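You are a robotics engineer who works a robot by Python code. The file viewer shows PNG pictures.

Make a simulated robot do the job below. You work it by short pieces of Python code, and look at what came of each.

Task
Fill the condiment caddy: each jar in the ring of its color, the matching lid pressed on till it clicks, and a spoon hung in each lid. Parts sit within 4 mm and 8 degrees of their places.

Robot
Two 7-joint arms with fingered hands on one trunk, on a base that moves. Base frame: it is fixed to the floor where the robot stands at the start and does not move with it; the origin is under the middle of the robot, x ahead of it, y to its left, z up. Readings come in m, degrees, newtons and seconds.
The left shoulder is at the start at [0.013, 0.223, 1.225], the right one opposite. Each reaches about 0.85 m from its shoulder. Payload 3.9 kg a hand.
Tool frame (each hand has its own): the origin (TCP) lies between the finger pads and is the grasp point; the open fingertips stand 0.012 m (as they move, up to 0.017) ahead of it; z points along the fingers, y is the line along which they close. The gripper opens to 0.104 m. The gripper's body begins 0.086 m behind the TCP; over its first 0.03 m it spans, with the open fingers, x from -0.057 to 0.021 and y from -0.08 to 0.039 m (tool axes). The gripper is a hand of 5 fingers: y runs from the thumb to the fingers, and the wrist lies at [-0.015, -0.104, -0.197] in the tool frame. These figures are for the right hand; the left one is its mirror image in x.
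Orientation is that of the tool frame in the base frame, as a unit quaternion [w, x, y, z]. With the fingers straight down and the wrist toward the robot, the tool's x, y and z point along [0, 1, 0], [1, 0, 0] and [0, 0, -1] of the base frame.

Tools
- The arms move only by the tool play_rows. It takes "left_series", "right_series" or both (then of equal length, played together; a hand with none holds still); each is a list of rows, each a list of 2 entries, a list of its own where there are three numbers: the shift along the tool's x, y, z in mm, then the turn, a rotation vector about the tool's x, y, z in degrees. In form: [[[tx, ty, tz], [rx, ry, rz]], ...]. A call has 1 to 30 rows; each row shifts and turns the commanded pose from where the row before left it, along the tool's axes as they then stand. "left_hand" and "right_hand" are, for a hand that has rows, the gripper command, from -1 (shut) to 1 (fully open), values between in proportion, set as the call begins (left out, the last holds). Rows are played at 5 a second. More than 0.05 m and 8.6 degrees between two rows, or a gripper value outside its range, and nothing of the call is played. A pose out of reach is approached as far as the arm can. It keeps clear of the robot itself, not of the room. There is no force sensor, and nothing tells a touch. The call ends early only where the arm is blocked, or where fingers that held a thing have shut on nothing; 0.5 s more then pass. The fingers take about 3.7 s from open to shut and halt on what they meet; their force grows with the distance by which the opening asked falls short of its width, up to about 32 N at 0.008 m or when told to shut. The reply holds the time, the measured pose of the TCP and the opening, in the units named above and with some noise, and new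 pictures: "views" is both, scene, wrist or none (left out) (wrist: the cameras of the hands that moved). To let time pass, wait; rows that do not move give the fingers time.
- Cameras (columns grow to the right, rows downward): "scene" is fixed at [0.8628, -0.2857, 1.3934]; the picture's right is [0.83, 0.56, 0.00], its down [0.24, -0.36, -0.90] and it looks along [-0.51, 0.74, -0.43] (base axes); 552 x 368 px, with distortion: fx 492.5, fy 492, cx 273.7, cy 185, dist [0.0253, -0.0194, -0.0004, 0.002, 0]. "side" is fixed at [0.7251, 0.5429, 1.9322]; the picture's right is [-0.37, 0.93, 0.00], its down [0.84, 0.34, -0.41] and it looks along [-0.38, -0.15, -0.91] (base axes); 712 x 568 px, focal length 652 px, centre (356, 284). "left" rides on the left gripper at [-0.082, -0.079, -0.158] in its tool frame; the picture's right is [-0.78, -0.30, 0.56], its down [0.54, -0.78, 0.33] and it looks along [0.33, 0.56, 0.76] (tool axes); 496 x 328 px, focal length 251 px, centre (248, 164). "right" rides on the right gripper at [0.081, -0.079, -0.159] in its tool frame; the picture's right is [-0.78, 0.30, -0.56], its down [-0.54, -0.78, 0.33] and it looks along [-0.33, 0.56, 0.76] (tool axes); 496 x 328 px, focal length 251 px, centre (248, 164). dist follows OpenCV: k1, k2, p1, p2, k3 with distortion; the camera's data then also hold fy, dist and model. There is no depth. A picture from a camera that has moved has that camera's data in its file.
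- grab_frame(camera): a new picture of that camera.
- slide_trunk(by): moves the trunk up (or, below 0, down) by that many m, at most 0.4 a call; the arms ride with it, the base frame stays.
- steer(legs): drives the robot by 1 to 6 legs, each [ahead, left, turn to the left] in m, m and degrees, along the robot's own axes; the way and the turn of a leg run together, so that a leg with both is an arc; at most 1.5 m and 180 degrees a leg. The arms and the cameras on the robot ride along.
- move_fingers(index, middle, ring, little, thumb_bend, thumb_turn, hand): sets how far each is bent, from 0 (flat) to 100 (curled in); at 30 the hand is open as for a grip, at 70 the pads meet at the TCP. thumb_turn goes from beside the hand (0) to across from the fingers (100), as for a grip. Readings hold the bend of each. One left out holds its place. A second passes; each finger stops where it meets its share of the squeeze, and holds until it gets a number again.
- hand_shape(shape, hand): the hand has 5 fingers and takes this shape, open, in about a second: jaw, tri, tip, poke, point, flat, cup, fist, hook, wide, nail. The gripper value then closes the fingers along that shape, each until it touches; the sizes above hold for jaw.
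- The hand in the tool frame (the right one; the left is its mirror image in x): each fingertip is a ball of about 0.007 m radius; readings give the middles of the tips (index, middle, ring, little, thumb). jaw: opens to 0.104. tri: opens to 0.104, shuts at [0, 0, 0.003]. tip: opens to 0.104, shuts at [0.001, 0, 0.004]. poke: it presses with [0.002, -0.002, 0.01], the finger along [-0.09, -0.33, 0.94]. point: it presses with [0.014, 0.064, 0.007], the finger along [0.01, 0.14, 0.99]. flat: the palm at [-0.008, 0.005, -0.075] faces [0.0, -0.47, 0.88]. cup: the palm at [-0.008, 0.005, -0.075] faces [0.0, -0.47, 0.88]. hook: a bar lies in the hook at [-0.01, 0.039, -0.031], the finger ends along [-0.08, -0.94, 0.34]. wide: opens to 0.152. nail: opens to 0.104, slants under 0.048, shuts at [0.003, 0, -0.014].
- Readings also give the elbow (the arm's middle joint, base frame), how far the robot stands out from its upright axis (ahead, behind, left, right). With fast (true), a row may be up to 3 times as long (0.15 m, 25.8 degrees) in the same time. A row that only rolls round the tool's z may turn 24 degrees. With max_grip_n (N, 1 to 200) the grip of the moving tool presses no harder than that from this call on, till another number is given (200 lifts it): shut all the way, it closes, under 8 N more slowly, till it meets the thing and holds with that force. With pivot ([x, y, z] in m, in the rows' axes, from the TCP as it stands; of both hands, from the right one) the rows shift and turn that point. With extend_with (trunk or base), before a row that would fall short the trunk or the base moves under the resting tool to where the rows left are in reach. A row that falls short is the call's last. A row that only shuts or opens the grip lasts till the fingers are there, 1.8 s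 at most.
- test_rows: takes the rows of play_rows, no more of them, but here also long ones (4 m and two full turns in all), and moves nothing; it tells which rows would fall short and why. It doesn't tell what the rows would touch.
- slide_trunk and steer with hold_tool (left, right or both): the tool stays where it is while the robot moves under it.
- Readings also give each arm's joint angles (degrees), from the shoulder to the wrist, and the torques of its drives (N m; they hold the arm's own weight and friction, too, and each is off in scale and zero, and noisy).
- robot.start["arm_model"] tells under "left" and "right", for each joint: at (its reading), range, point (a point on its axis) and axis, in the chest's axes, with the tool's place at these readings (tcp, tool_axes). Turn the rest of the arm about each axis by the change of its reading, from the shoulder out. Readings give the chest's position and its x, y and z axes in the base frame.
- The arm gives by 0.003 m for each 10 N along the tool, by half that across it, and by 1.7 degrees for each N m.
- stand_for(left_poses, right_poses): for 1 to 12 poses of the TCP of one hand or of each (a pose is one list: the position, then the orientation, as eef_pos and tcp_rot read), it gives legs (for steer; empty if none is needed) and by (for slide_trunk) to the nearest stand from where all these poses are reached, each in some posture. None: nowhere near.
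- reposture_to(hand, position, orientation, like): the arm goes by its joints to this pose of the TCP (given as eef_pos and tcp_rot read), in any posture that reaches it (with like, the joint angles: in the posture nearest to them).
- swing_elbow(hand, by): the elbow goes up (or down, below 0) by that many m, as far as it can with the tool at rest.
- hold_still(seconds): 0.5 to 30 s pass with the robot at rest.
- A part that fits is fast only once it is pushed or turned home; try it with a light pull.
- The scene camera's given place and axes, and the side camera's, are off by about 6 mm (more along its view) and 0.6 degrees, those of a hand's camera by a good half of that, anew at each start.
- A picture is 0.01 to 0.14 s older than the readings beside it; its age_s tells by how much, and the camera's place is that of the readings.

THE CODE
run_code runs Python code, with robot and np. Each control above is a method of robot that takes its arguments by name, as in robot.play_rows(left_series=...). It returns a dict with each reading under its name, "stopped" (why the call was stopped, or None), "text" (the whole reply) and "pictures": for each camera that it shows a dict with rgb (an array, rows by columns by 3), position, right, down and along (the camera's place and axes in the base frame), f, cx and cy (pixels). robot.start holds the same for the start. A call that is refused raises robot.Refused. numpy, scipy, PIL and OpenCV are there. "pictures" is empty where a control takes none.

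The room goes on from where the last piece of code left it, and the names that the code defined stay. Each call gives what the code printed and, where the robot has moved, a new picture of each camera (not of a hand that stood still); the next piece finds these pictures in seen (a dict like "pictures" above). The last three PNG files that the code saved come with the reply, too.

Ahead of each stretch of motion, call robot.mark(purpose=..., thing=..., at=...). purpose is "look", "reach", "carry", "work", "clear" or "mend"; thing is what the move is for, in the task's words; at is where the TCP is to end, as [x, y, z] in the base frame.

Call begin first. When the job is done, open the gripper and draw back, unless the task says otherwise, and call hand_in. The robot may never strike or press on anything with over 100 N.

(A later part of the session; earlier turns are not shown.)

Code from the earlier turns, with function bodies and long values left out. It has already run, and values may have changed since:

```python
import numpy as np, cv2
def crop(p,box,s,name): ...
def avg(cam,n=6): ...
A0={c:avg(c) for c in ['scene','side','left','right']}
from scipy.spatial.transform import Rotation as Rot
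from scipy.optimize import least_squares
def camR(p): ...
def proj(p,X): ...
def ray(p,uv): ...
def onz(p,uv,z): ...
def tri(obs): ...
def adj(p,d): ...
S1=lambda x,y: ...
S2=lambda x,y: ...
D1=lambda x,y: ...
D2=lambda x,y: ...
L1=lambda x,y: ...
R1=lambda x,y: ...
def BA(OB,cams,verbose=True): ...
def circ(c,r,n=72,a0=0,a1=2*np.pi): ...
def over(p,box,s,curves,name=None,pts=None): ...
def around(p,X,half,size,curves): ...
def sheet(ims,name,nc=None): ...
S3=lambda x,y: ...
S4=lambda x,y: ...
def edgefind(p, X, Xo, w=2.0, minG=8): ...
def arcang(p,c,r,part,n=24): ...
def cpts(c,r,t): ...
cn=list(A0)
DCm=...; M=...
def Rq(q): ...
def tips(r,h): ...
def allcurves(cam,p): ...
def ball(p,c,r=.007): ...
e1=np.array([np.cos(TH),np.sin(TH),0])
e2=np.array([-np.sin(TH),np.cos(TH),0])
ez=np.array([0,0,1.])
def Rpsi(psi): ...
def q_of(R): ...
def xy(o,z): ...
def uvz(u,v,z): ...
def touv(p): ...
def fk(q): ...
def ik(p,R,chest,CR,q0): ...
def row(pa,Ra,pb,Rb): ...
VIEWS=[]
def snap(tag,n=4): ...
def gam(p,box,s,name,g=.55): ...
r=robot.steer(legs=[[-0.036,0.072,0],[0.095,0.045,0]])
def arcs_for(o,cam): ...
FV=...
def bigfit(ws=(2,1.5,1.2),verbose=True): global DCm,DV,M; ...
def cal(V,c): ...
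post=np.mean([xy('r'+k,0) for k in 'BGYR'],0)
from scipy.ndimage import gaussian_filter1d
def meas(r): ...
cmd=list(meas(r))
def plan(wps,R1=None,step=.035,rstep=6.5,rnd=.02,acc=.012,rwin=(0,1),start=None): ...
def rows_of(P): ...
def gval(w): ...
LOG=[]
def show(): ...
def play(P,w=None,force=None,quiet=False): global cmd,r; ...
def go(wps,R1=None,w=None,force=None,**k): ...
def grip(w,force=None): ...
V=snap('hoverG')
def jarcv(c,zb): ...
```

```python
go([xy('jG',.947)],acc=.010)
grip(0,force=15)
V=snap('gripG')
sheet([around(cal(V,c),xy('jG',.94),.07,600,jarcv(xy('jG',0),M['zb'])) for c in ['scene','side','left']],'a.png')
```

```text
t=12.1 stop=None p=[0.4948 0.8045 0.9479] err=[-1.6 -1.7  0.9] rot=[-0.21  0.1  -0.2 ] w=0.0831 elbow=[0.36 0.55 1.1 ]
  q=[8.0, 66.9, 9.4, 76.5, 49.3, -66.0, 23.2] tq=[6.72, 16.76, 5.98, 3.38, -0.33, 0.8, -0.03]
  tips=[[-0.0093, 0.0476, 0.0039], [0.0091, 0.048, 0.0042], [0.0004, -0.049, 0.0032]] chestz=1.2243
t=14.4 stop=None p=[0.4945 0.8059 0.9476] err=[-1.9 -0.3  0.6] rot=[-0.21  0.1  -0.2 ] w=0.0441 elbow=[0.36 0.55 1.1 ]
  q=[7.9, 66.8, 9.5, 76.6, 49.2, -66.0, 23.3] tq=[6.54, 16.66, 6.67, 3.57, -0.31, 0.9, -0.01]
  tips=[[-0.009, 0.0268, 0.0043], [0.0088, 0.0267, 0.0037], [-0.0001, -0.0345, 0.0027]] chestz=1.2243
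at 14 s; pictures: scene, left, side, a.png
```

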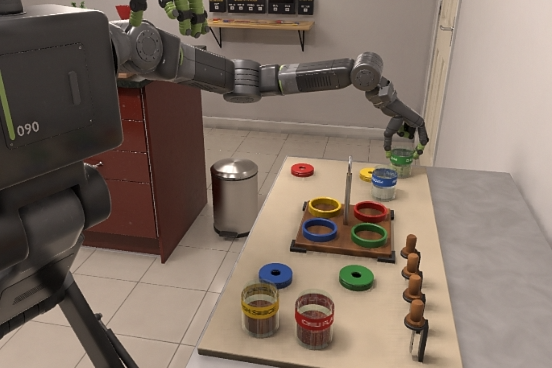

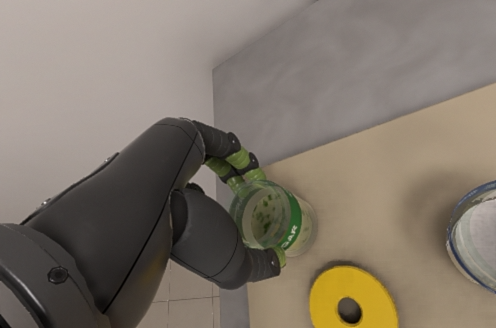

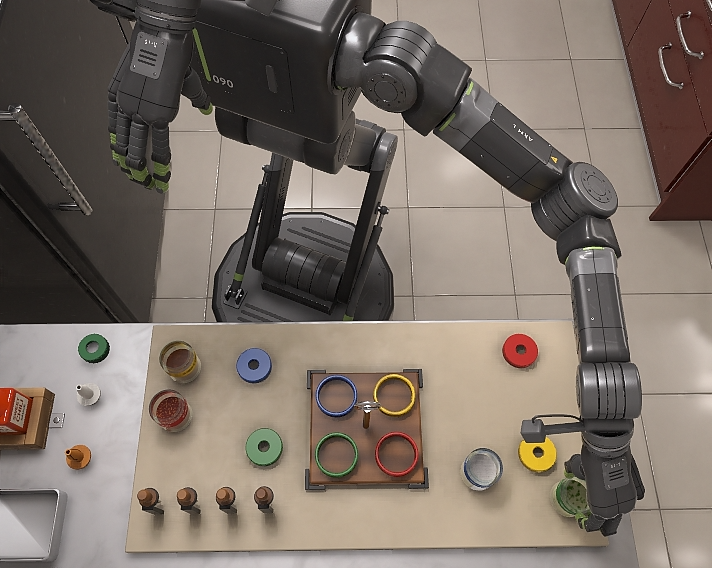

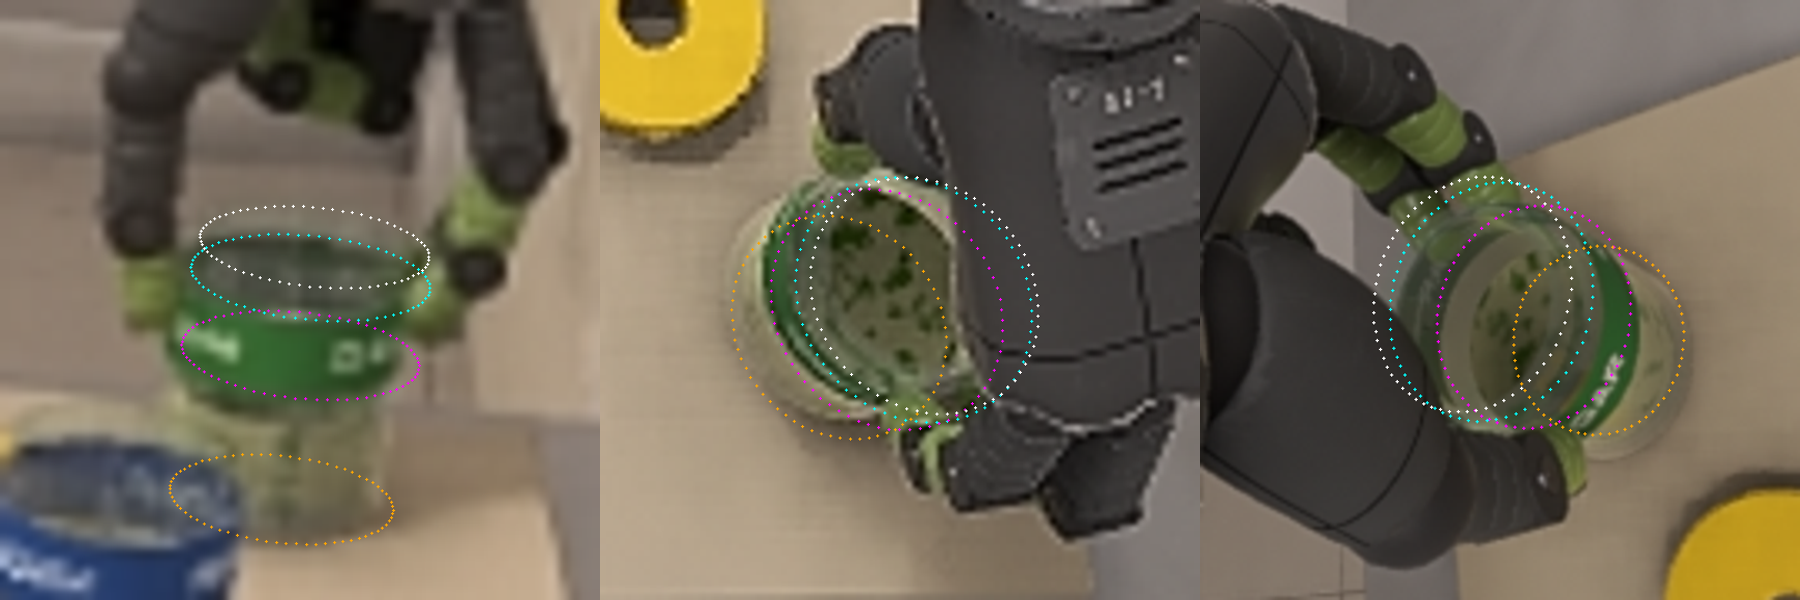

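```python
Rg=Rpsi(10); off=np.array([0,-.004,0]); tgt=xy('rG',.990)-Rg@off
robot.mark(purpose='carry',thing='green jar',at=list(tgt*[1,1,0]+ez*.966))
go([cmd[0]+ez*.085,uvz(.765,.43,1.04),uvz(.745,.21,1.035),tgt+ez*.025,tgt],Rg)
V=snap('overRG')
def ringcv(k): return [circ(xy('r'+k,M['zrt']),M['rro']),circ(xy('r'+k,M['zrt']),M['rri'])]
p,R=meas(r); c=p+R@off; zb_=p[2]-.057
sheet([around(cal(V,cm),xy('rG',.96),.075,600,cv) for cv in (jarcv(c,zb_)+ringcv('G'),[]) for cm in ['scene','side','left']],'a.png',3)
```

```text
t=18.5 stop=None p=[0.5725 0.4557 0.9908] err=[0.  0.5 0.8] rot=[-0.2   0.11  0.39] w=0.0433 elbow=[0.46 0.42 1.05]
  q=[40.7, 43.2, -28.0, 109.4, 25.1, -103.6, 58.9] tq=[12.17, 6.82, 5.45, 2.85, -0.76, 0.38, -0.01]
  tips=[[-0.009, 0.0268, 0.0043], [0.0088, 0.0267, 0.0037], [-0.0006, -0.0349, 0.0035]] chestz=1.2244
at 18 s; pictures: scene, left, side, a.png
```

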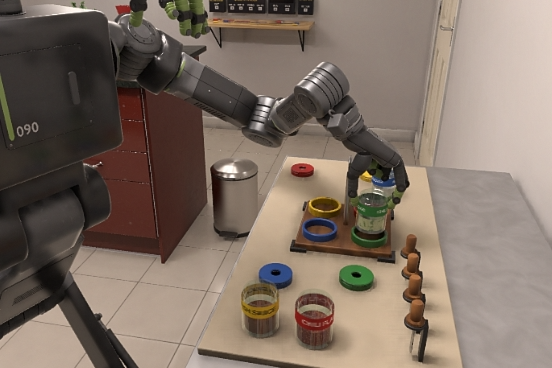

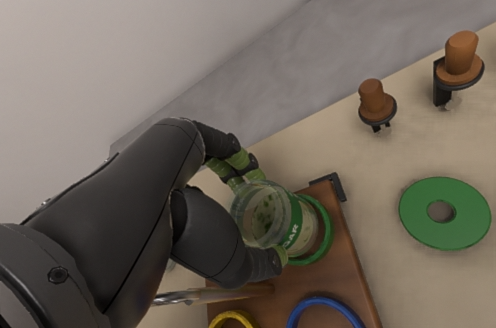

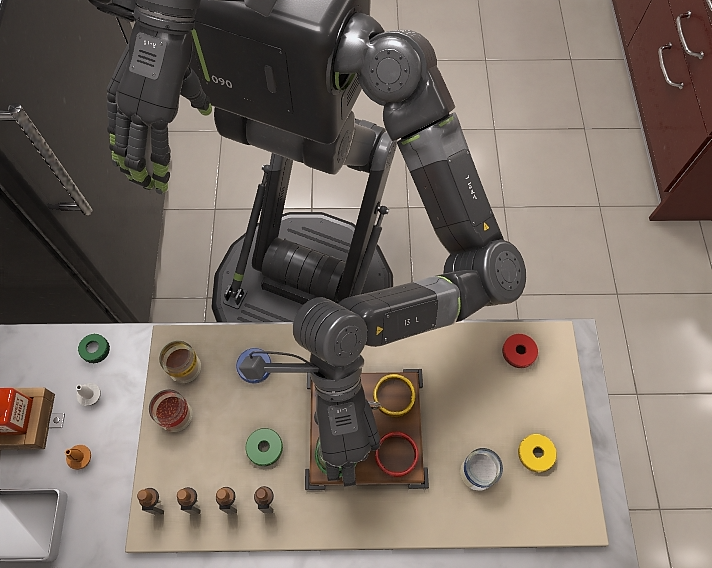

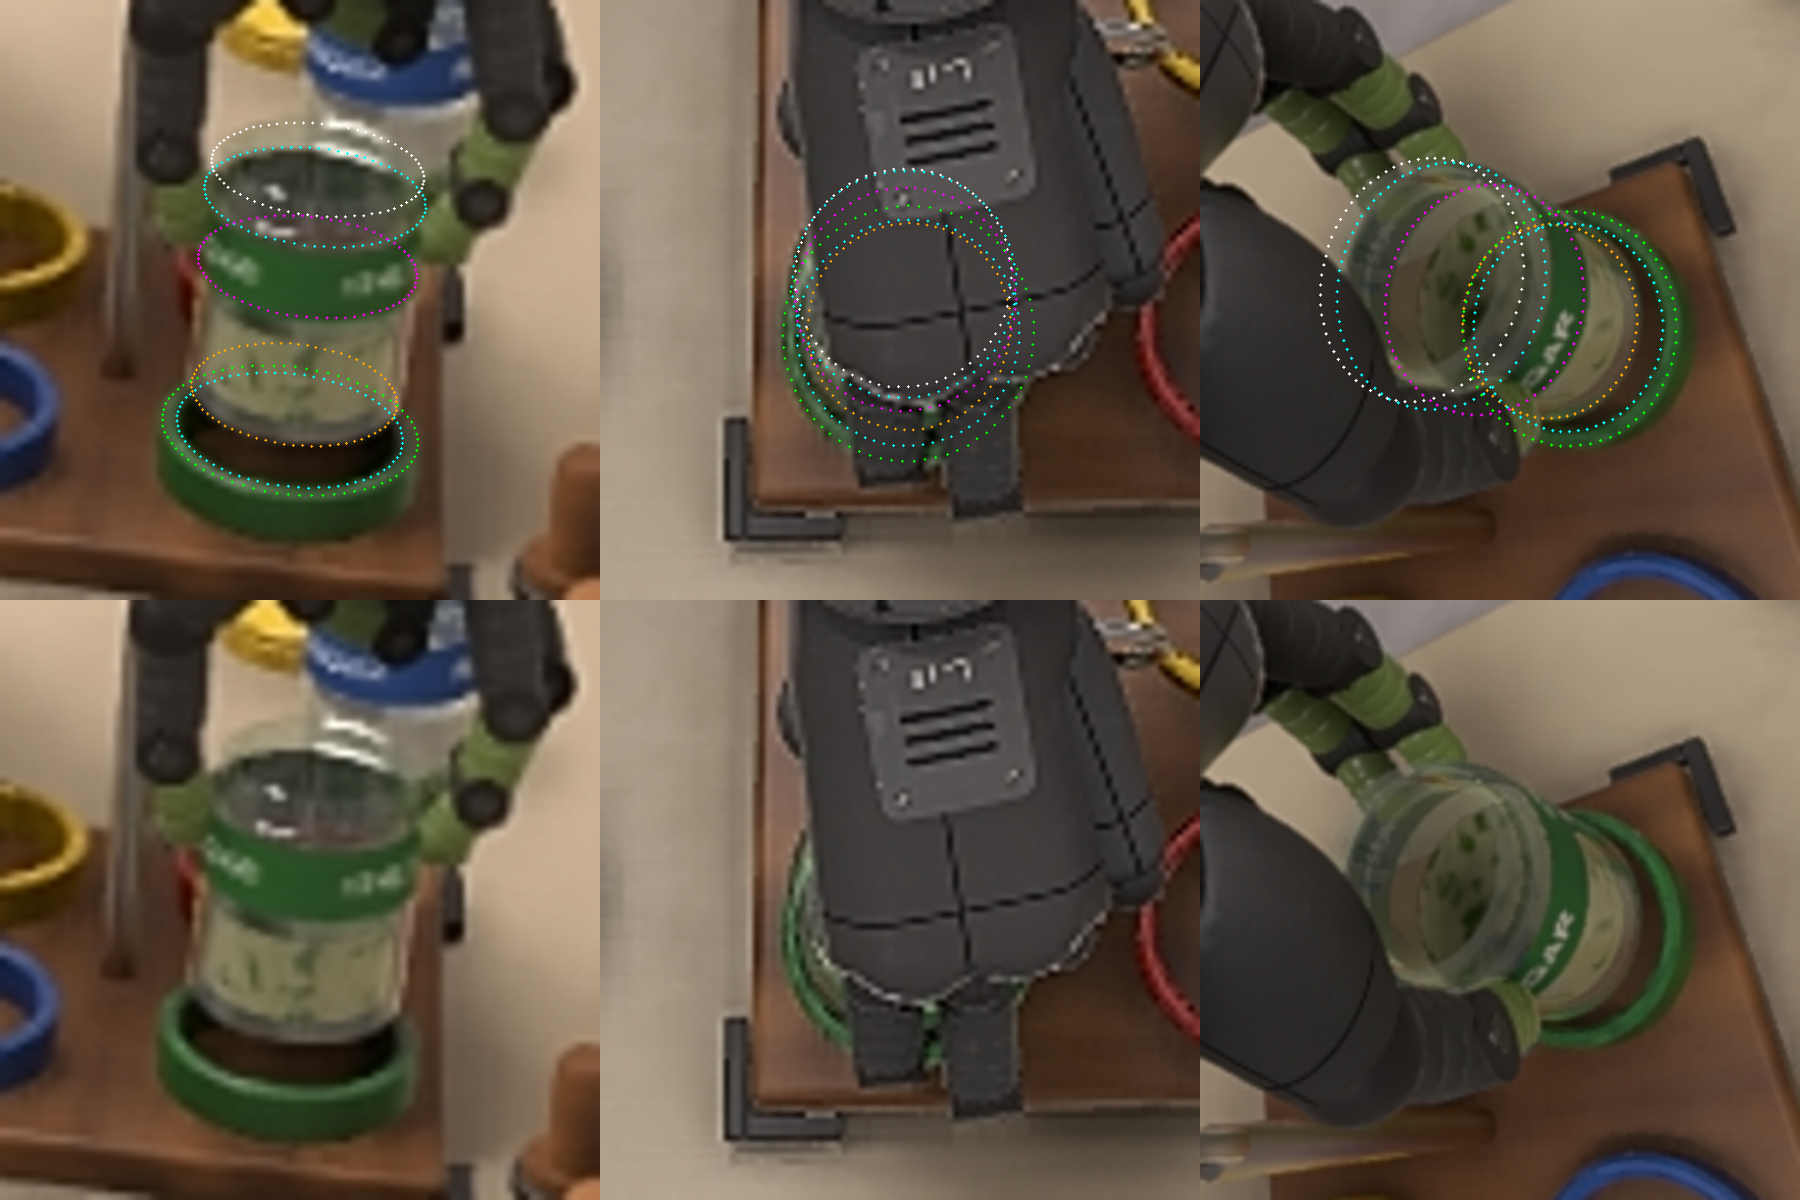

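```python
FV.append(('left',V['left'],'lG s3 s4 rG rB rY')); bigfit((1.8,1.5,1.2))
def tiltR(a): return Rot.from_rotvec([a[0],a[1],0]).as_matrix()
def tcirc(c,a,dz,rad,t=None):
    t=np.linspace(0,2*np.pi,72) if t is None else t
    return np.array(c)+cpts([0,0,dz],rad,t)@tiltR(a).T
def fitobj(cams,circles,c0,a0=(0,0),sp=(.004,.004,.002),sa=3,ws=(2.5,2,1.5,1.2),masks=None):
    v=np.r_[c0,a0].astype(float)
    for w in ws:
        E=[]
        for i,p in enumerate(cams):
            for dz,rad,part in circles:
                t=arcang(p,v[:3],rad,part,8 if rad<.012 else 24)
                e,n,ok=edgefind(p,tcirc(v[:3],v[3:],dz,rad,t),tcirc(v[:3],v[3:],dz,rad,t+.01),w)
                if masks and masks[i] is not None: ok&=~masks[i][np.clip(e[:,1].astype(int),0,327),np.clip(e[:,0].astype(int),0,495)]
                if ok.any(): E.append((p,dz,rad,t[ok],e[ok],n[ok]))
        def res(v):
            out=[(v[:3]-c0)/np.array(sp),(v[3:]-np.array(a0))/np.radians(sa)]
            for p,dz,rad,t,e,n in E:
                x=((proj(p,tcirc(v[:3],v[3:],dz,rad,t))-e)*n).sum(1)/.35; out.append(np.sign(x)*np.sqrt(np.log1p(x*x))*.5)
            return np.concatenate(out)
        s=least_squares(res,v,x_scale=.001); v=s.x
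    return v[:3],v[3:]
JC=[(.0576,.0271,'far'),(.0576,.0271,'near'),(.0378,.0271,'near'),(.0005,.0258,'near')]
def jcv(c,a): return [tcirc(c,a,.0576,.0271),tcirc(c,a,.0378,.0271),tcirc(c,a,.065,.026),tcirc(c,a,0,.026)]
cj,aj=fitobj([cal(V,'scene'),cal(V,'left')],JC,np.r_[c[:2],zb_])
print(cj,np.degrees(aj),'bottom-ring uv',touv(cj-xy('rG',M['zrb']))*1000,'top',touv(tiltR(aj)@ez*65))
sheet([around(cal(V,cm),xy('rG',.96),.06,700,jcv(cj,aj)+ringcv('G')) for cm in ['scene','left']],'a.png')
```

```text
scene [ -4.3   1.4 -10.1] [-0.03  0.13 -0.32]
side [-0.5 -1.8 -2.2] [ 0.2   0.23 -0.29]
left [-2.2 -0.5  2.5] [-0.02 -0.27 -0.07]
right [-2.1 -0.2  0.4] [0.   0.03 0.11]
2 [ 0.  -0.5 -0. ] [ 0.1  -0.04 -0.02]
3 [-0.1 -0.   0.1] [-0.    0.02 -0.  ]
4 [ 0.2  0.1 -0.2] [-0.01  0.06 -0.08]
5 [-0.2  0.1  0.6] [-0.1  -0.15 -0.03]
6 [-0.1  0.  -0.1] [ 0.   -0.01  0.05]
7 [ 0.   0.2 -0.1] [-0.03  0.02 -0.03]
8 [-0.2 -0.  -0.1] [0.03 0.01 0.12]
188.04872241384055 zlt=0.9049(1.9) zlb=0.8924(1.9) rl=0.0281(0.1) rh=0.0085(0.2) zrt=0.9229(1.9) zrb=0.9084(1.9) rro=0.0325(0.1) rri=0.0288(0.1) zbt=0.9476(1.8) zbb=0.9279(1.8) rb=0.0272(0.1) zs=0.9832(1.8) rs=0.0075(0.2) lBx=0.4848(1.2) lBy=0.2692(1.1) lGx=0.5986(1.3) lGy=0.3421(1.1) lRx=0.2935(1.1) lRy=0.6691(1.1) lYx=0.4454(1.1) lYy=0.7409(1.1) rBx=0.4845(1.1) rBy=0.4170(1.0) rGx=0.5695(1.2) rGy=0.4530(1.0) rYx=0.4485(1.1) rYy=0.5021(1.0) rRx=0.5338(1.1) rRy=0.5378(1.0) jYx=0.5298(1.3) jYy=0.1628(1.3) jRx=0.6058(1.3) jRy=0.1874(1.3) jBx=0.5075(1.1) jBy=0.6644(1.0) jGx=0.4968(1.2) jGy=0.8066(1.2) s1x=0.7328(1.6) s1y=0.2299(1.4) s2x=0.7113(1.5) s2y=0.2806(1.3) s3x=0.6900(1.4) s3y=0.3313(1.2) s4x=0.6684(1.3) s4y=0.3821(1.1) zb=0.8899(2.0)
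[0.5691 0.4527 0.9327] [0.0087 1.0091] bottom-ring uv [-0.5446 -0.0798 24.2331] top [ 1.0507 -0.4545 64.9899]
at 18 s; pictures: a.png
```

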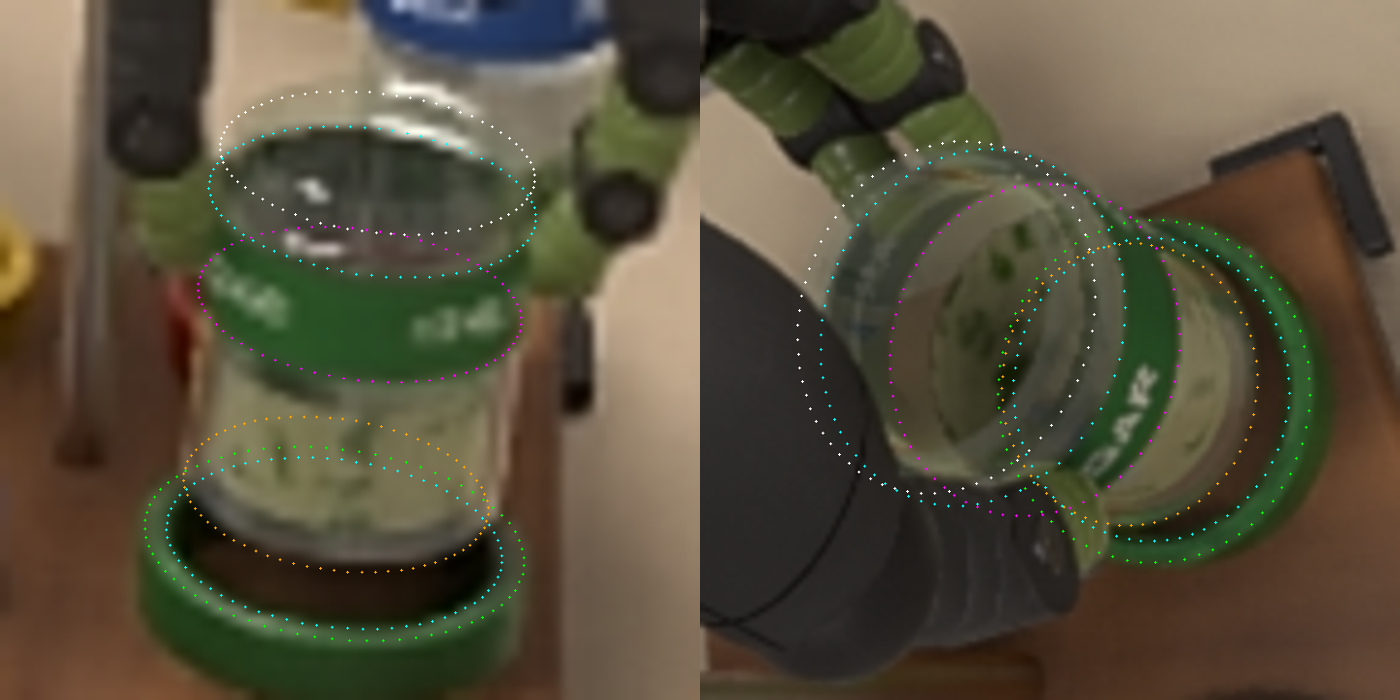

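```python
go([cmd[0]-ez*.0255],acc=.004,step=.008)
V=snap('downG')
cj2,aj2=fitobj([cal(V,'scene'),cal(V,'left')],JC[:3],cj-ez*.0245,aj)
print(cj2,np.degrees(aj2),touv(cj2-xy('rG',M['zrb']))*1000)
sheet([around(cal(V,cm),xy('rG',.97),.09,600,jcv(cj2,aj2)[:2]) for cm in ['scene','side','left']],'a.png')
```

```text
t=19.8 stop=None p=[0.5714 0.4538 0.9629] err=[-1.1 -1.4 -1.6] rot=[-0.1   0.05  0.54] w=0.0433 elbow=[0.45 0.42 1.04]
  q=[37.7, 43.0, -28.7, 108.6, 23.2, -100.3, 59.8] tq=[11.7, 6.42, 5.56, 3.84, -0.88, 0.61, -0.02]
  tips=[[-0.009, 0.0268, 0.0043], [0.0088, 0.0267, 0.0037], [-0.0006, -0.0349, 0.0035]] chestz=1.2244
[0.57   0.4528 0.9058] [-0.0607  0.1364] [ 0.3589 -0.4241 -2.5845]
at 20 s; pictures: scene, left, side, a.png
```

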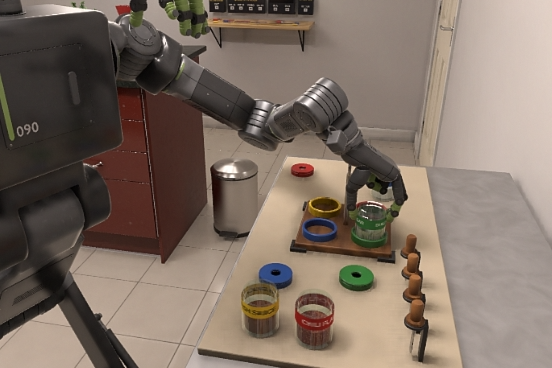

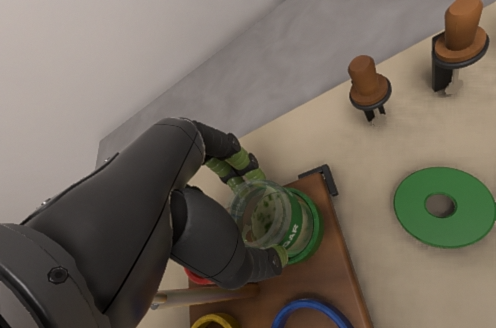

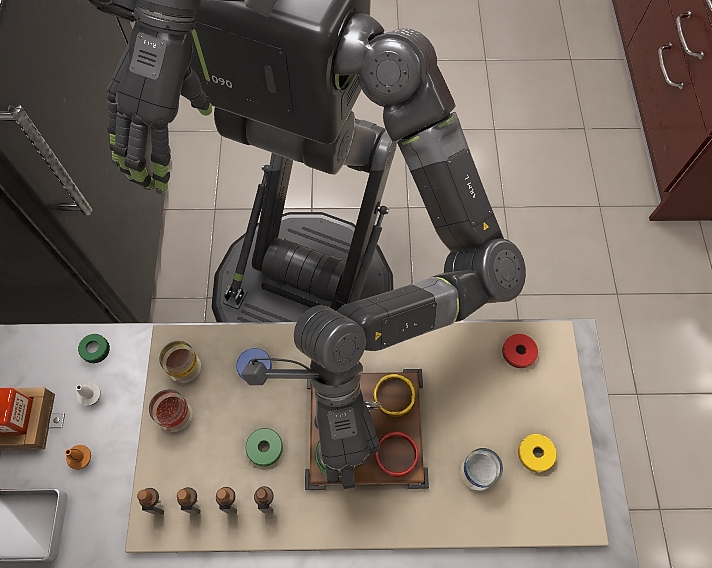

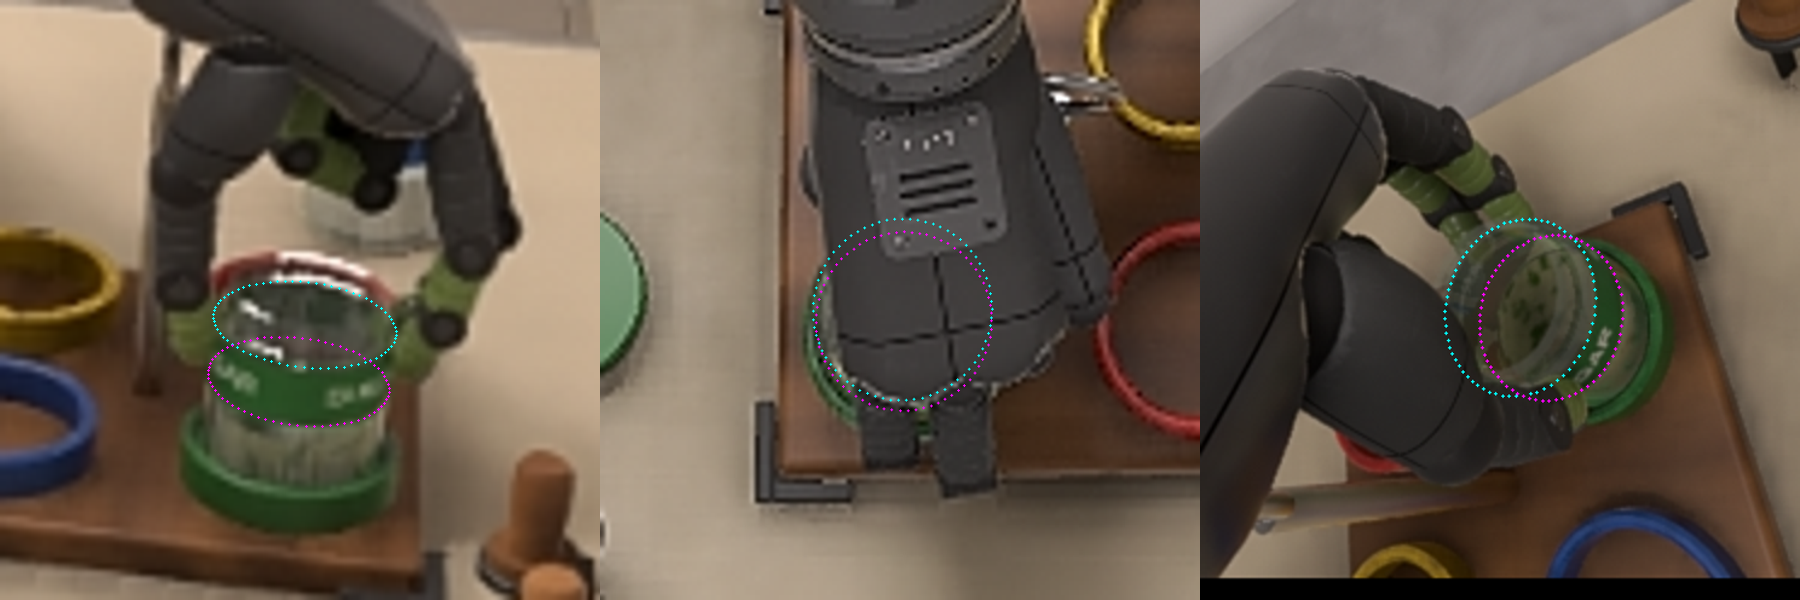

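```python
C1={c:adj(A0[c],DCm[c]) for c in cn}
print(tri([(C1['scene'],S3(888,912)),(C1['side'],D1(798,693)),(C1['left'],L1(322,503))]))
print(tri([(C1['scene'],S3(120,822)),(C1['side'],D1(805,253)),(C1['left'],L1(603,690))]))
print(tri([(C1['scene'],S3(882,547)),(C1['side'],D2(535,688))]))
a=VIEWS[-2]['left'];b=VIEWS[-1]['left']
sheet([over(x,(215,150,345,280),6,[]) for x in (a,b)],'a.png')
def sq(z,h=.0875): 
    P_=[post+ez*z+h*(i*e1+j*e2) for i,j in[(1,1),(1,-1),(-1,-1),(-1,1),(1,1)]]; return np.concatenate([np.linspace(P_[k],P_[k+1],30) for k in range(4)])
over(C1['scene'],(280,190,410,270),10,[sq(.905),sq(.890)],'b.png')
```

```text
[0.6216 0.4299 0.9051]
[0.4623 0.3642 0.906 ]
[0.5551 0.5908 0.9071]
at 20 s; pictures: a.png, b.png
```

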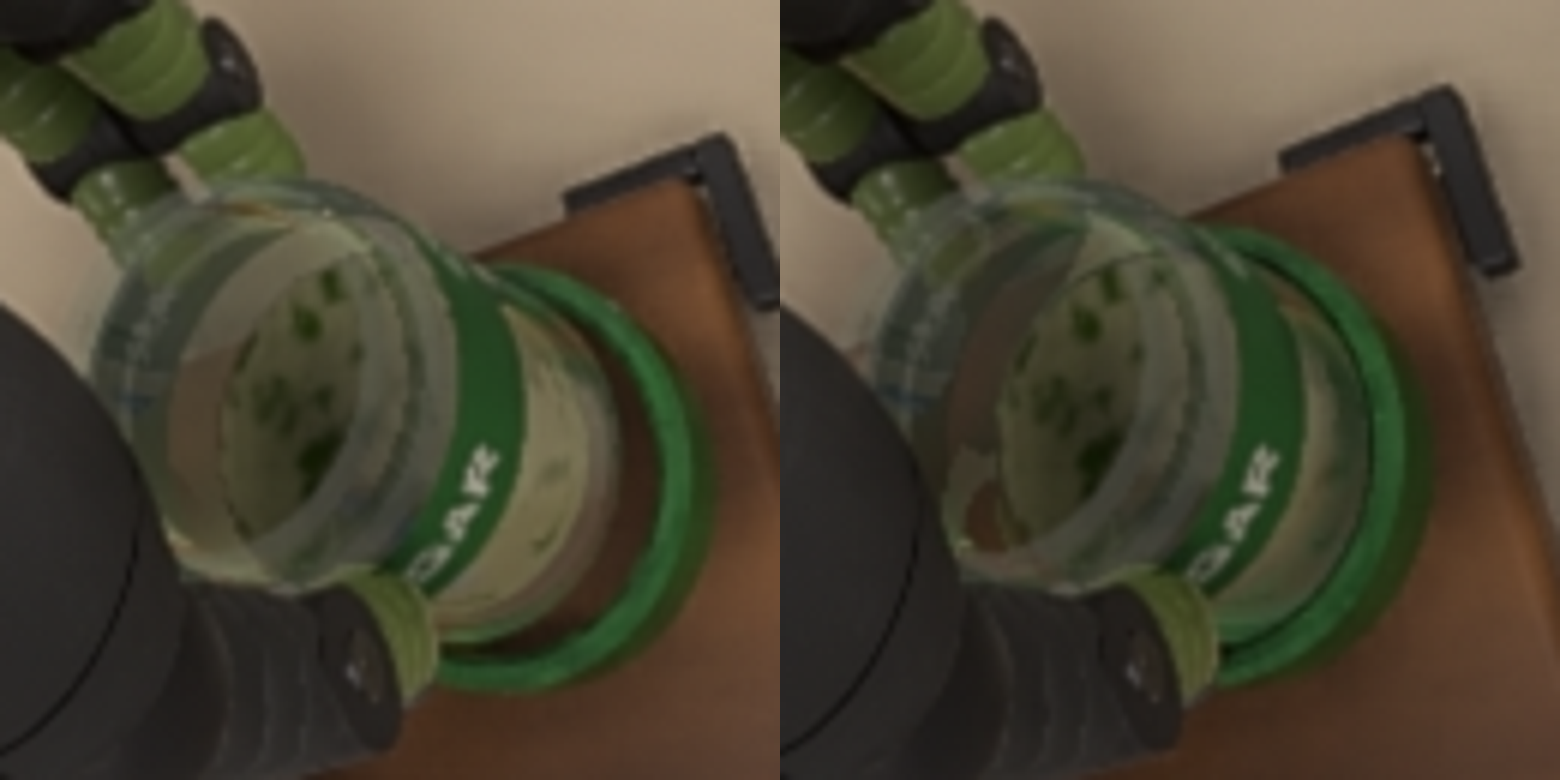

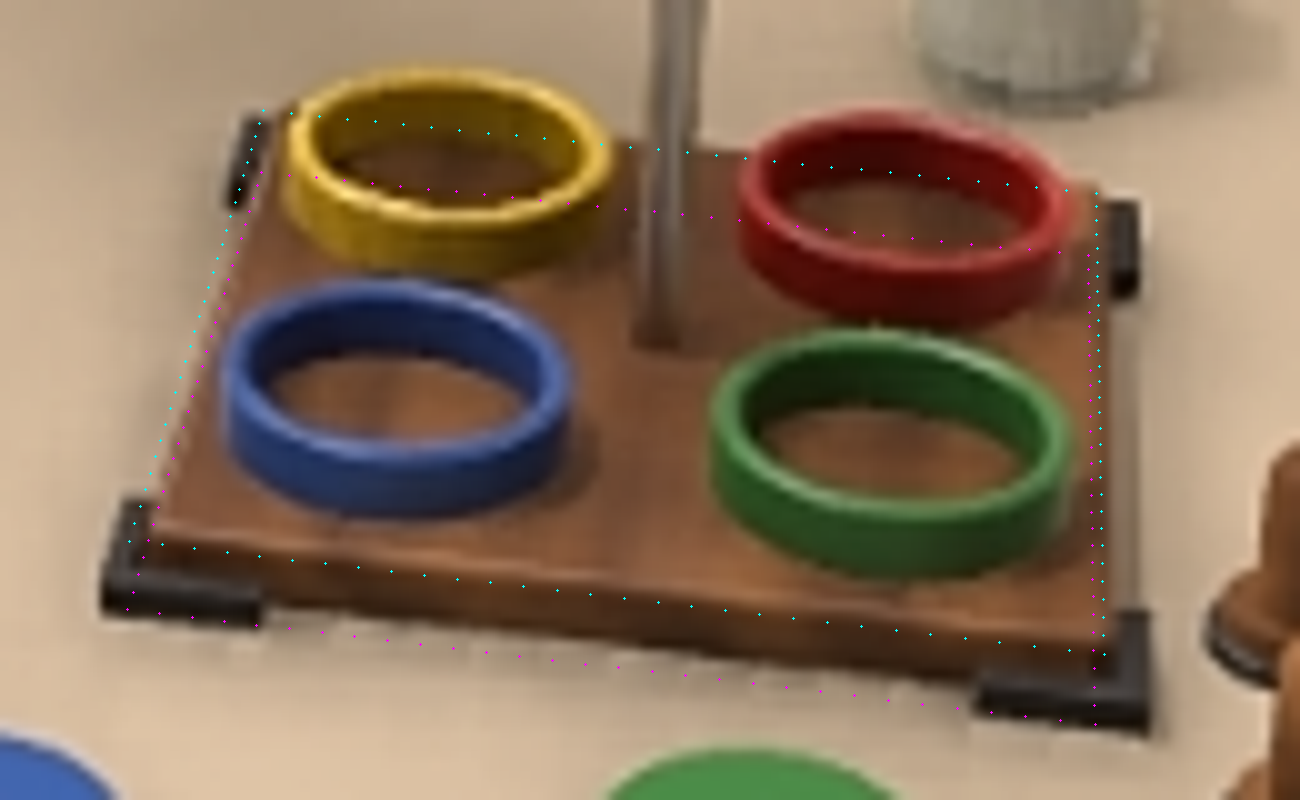

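```python
ZC=.906
robot.mark(purpose='clear',thing='green jar',at=list(cmd[0]+ez*.06))
grip(.078)
robot.mark(purpose='reach',thing='red jar',at=list(xy('jR',.947)))
Rg=Rpsi(-45); tgt=xy('jR',.985)-Rg@np.array([0,-.003,0])
go([cmd[0]+ez*.065,tgt+ez*.04,tgt],Rg,rwin=(.28,.9))
V=snap('hoverR')
sheet([around(cal(V,c),xy('jR',.94),.07,600,jarcv(xy('jR',0),M['zb'])) for c in ['scene','side','left']],'a.png')
cg,ag=fitobj([cal(V,'scene'),cal(V,'side')],[JC[0],JC[2]],xy('rG',ZC),sa=.3); print(touv(cg-xy('rG',ZC))*1000)
```

```text
t=21.5 stop=None p=[0.5724 0.4539 0.9632] err=[-0.1 -1.3 -1.3] rot=[-0.1   0.05  0.39] w=0.0798 elbow=[0.45 0.42 1.04]
  q=[37.8, 43.0, -28.7, 108.6, 23.3, -100.3, 59.8] tq=[10.88, 6.83, 4.96, 3.88, -0.75, 0.43, -0.04]
  tips=[[-0.0083, 0.0458, 0.0044], [0.0085, 0.0461, 0.0041], [0.0002, -0.0473, 0.0033]] chestz=1.2244
t=26.1 stop=None p=[0.6086 0.1863 0.9843] err=[ 0.   0.1 -0.7] rot=[-0.03  0.25  0.09] w=0.0798 elbow=[0.49 0.28 1.05]
  q=[53.5, 20.0, -45.2, 97.0, 35.9, -86.4, 27.5] tq=[15.16, 0.88, 5.46, 3.37, -0.33, 0.72, -0.02]
  tips=[[-0.0083, 0.0458, 0.0044], [0.0085, 0.0461, 0.0041], [0.0002, -0.0473, 0.0033]] chestz=1.2268
[-1.4109 -1.0794 -0.4716]
at 26 s; pictures: scene, left, side, a.png
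```

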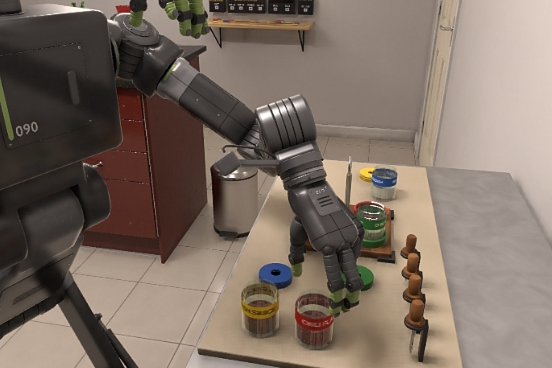

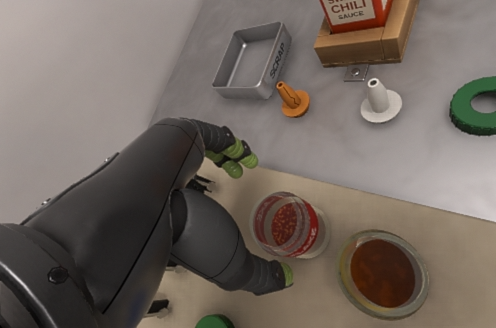

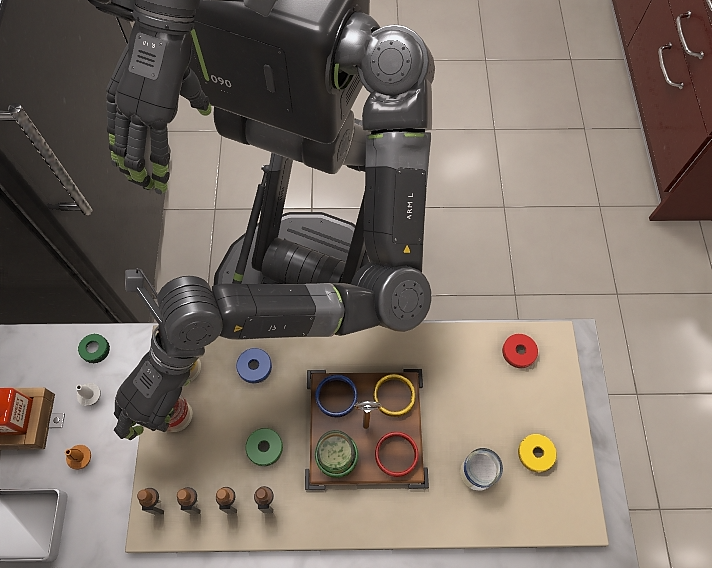

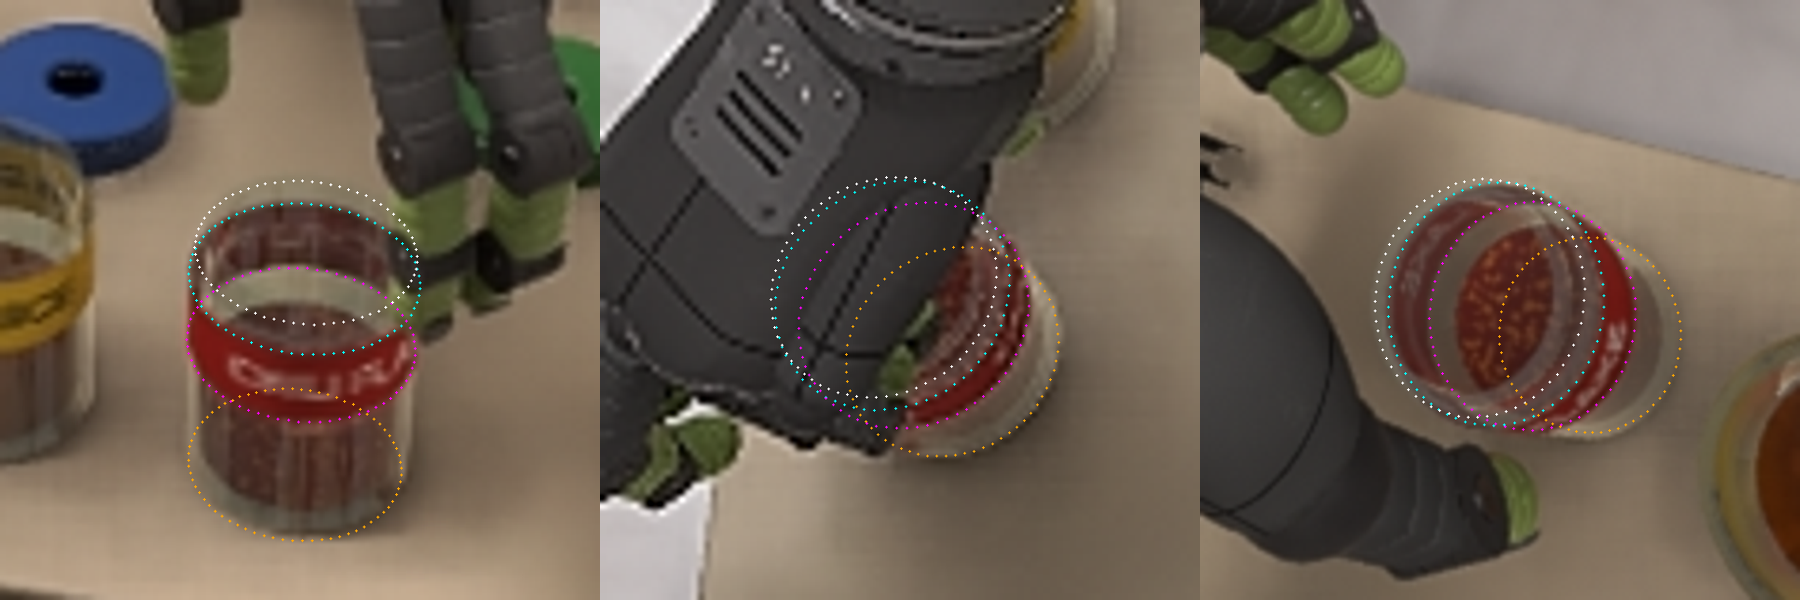

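```python
FV.append(('left',V['left'],'jR jY')); bigfit((1.8,1.5),verbose=False)
print({k:round(M[k],4) for k in ['zb','jRx','jRy','rRx','rRy']})
go([xy('jR',.947)-Rg@np.array([0,-.003,0])],acc=.010)
grip(0,force=15)
def gripoff():
    T=np.array(r['left_fingertips']); return np.array([0,(T[:2,1].mean()+T[4,1])/2+.0005,0])
assert .04<r['left_grip_width']<.056
off=gripoff(); zpick=r['left_eef_pos'][2]; print(off)
Rg=Rpsi(-30); tgt=xy('rR',.990)-Rg@off
robot.mark(purpose='carry',thing='red jar',at=list(tgt*[1,1,0]+ez*.963))
go([cmd[0]+ez*.10,uvz(.69,.08,1.065),uvz(.745,.2,1.065),uvz(.735,.29,1.055),tgt+ez*.035,tgt],Rg,rwin=(.15,.6))
def jarcheck(k,cams=('scene','left')):
    global V,cj,aj
    V=snap('overR'+k); p,R=meas(r); c=p+R@off; c[2]=p[2]-(zpick-M['zb'])
    cj,aj=fitobj([cal(V,x) for x in cams],JC,c,sp=(.003,.003,.001))
    print('bottom-ring uv',touv(cj-xy('r'+k,ZC))*1000,'top',touv(tiltR(aj)@ez*65),'prior',touv(c-xy('r'+k,ZC))*1000)
    sheet([around(cal(V,cm),xy('r'+k,.96),.065,600,cv) for cv in (jcv(cj,aj)+ringcv(k),[]) for cm in ['scene','side','left']],'a.png',3)
jarcheck('R')
```

```text
{'zb': np.float64(0.8901), 'jRx': np.float64(0.6056), 'jRy': np.float64(0.1878), 'rRx': np.float64(0.5337), 'rRy': np.float64(0.538)}
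t=27.3 stop=None p=[0.6096 0.1875 0.9478] err=[1.2 0.8 0.8] rot=[-0.03  0.25  0.09] w=0.0798 elbow=[0.48 0.28 1.03]
  q=[49.8, 20.4, -46.4, 95.6, 33.6, -81.9, 26.9] tq=[13.82, 1.42, 4.92, 4.01, -0.45, 0.76, -0.05]
  tips=[[-0.0083, 0.0458, 0.0044], [0.0085, 0.0461, 0.0041], [0.0002, -0.0473, 0.0033]] chestz=1.2268
t=29.8 stop=None p=[0.6096 0.1876 0.9479] err=[1.2 0.9 0.9] rot=[-0.03  0.25  0.09] w=0.0439 elbow=[0.48 0.28 1.03]
  q=[49.8, 20.4, -46.4, 95.7, 33.6, -81.9, 27.0] tq=[15.06, 0.88, 5.72, 4.36, -0.39, 0.7, -0.01]
  tips=[[-0.0088, 0.0268, 0.0044], [0.0075, 0.0271, 0.0038], [0.0003, -0.0337, 0.0027]] chestz=1.2268
[ 0.     -0.0029  0.    ]
t=34.5 stop=None p=[0.5373 0.5374 0.9902] err=[ 0.8 -0.2  0.2] rot=[0.01 0.16 0.14] w=0.0427 elbow=[0.39 0.53 1.09]
  q=[21.8, 63.1, -8.2, 106.0, 61.0, -74.3, 11.9] tq=[9.11, 11.39, 6.84, 3.48, -0.25, 0.8, -0.01]
  tips=[[-0.0073, 0.0276, 0.0041], [0.0089, 0.0262, 0.0027], [0.0, -0.0345, 0.0031]] chestz=1.2254
bottom-ring uv [-0.549  -0.4125 27.5289] top [-0.1263 -0.5709 64.9974] prior [ 0.6241 -0.5252 26.4435]
at 34 s; pictures: scene, left, side, a.png
```

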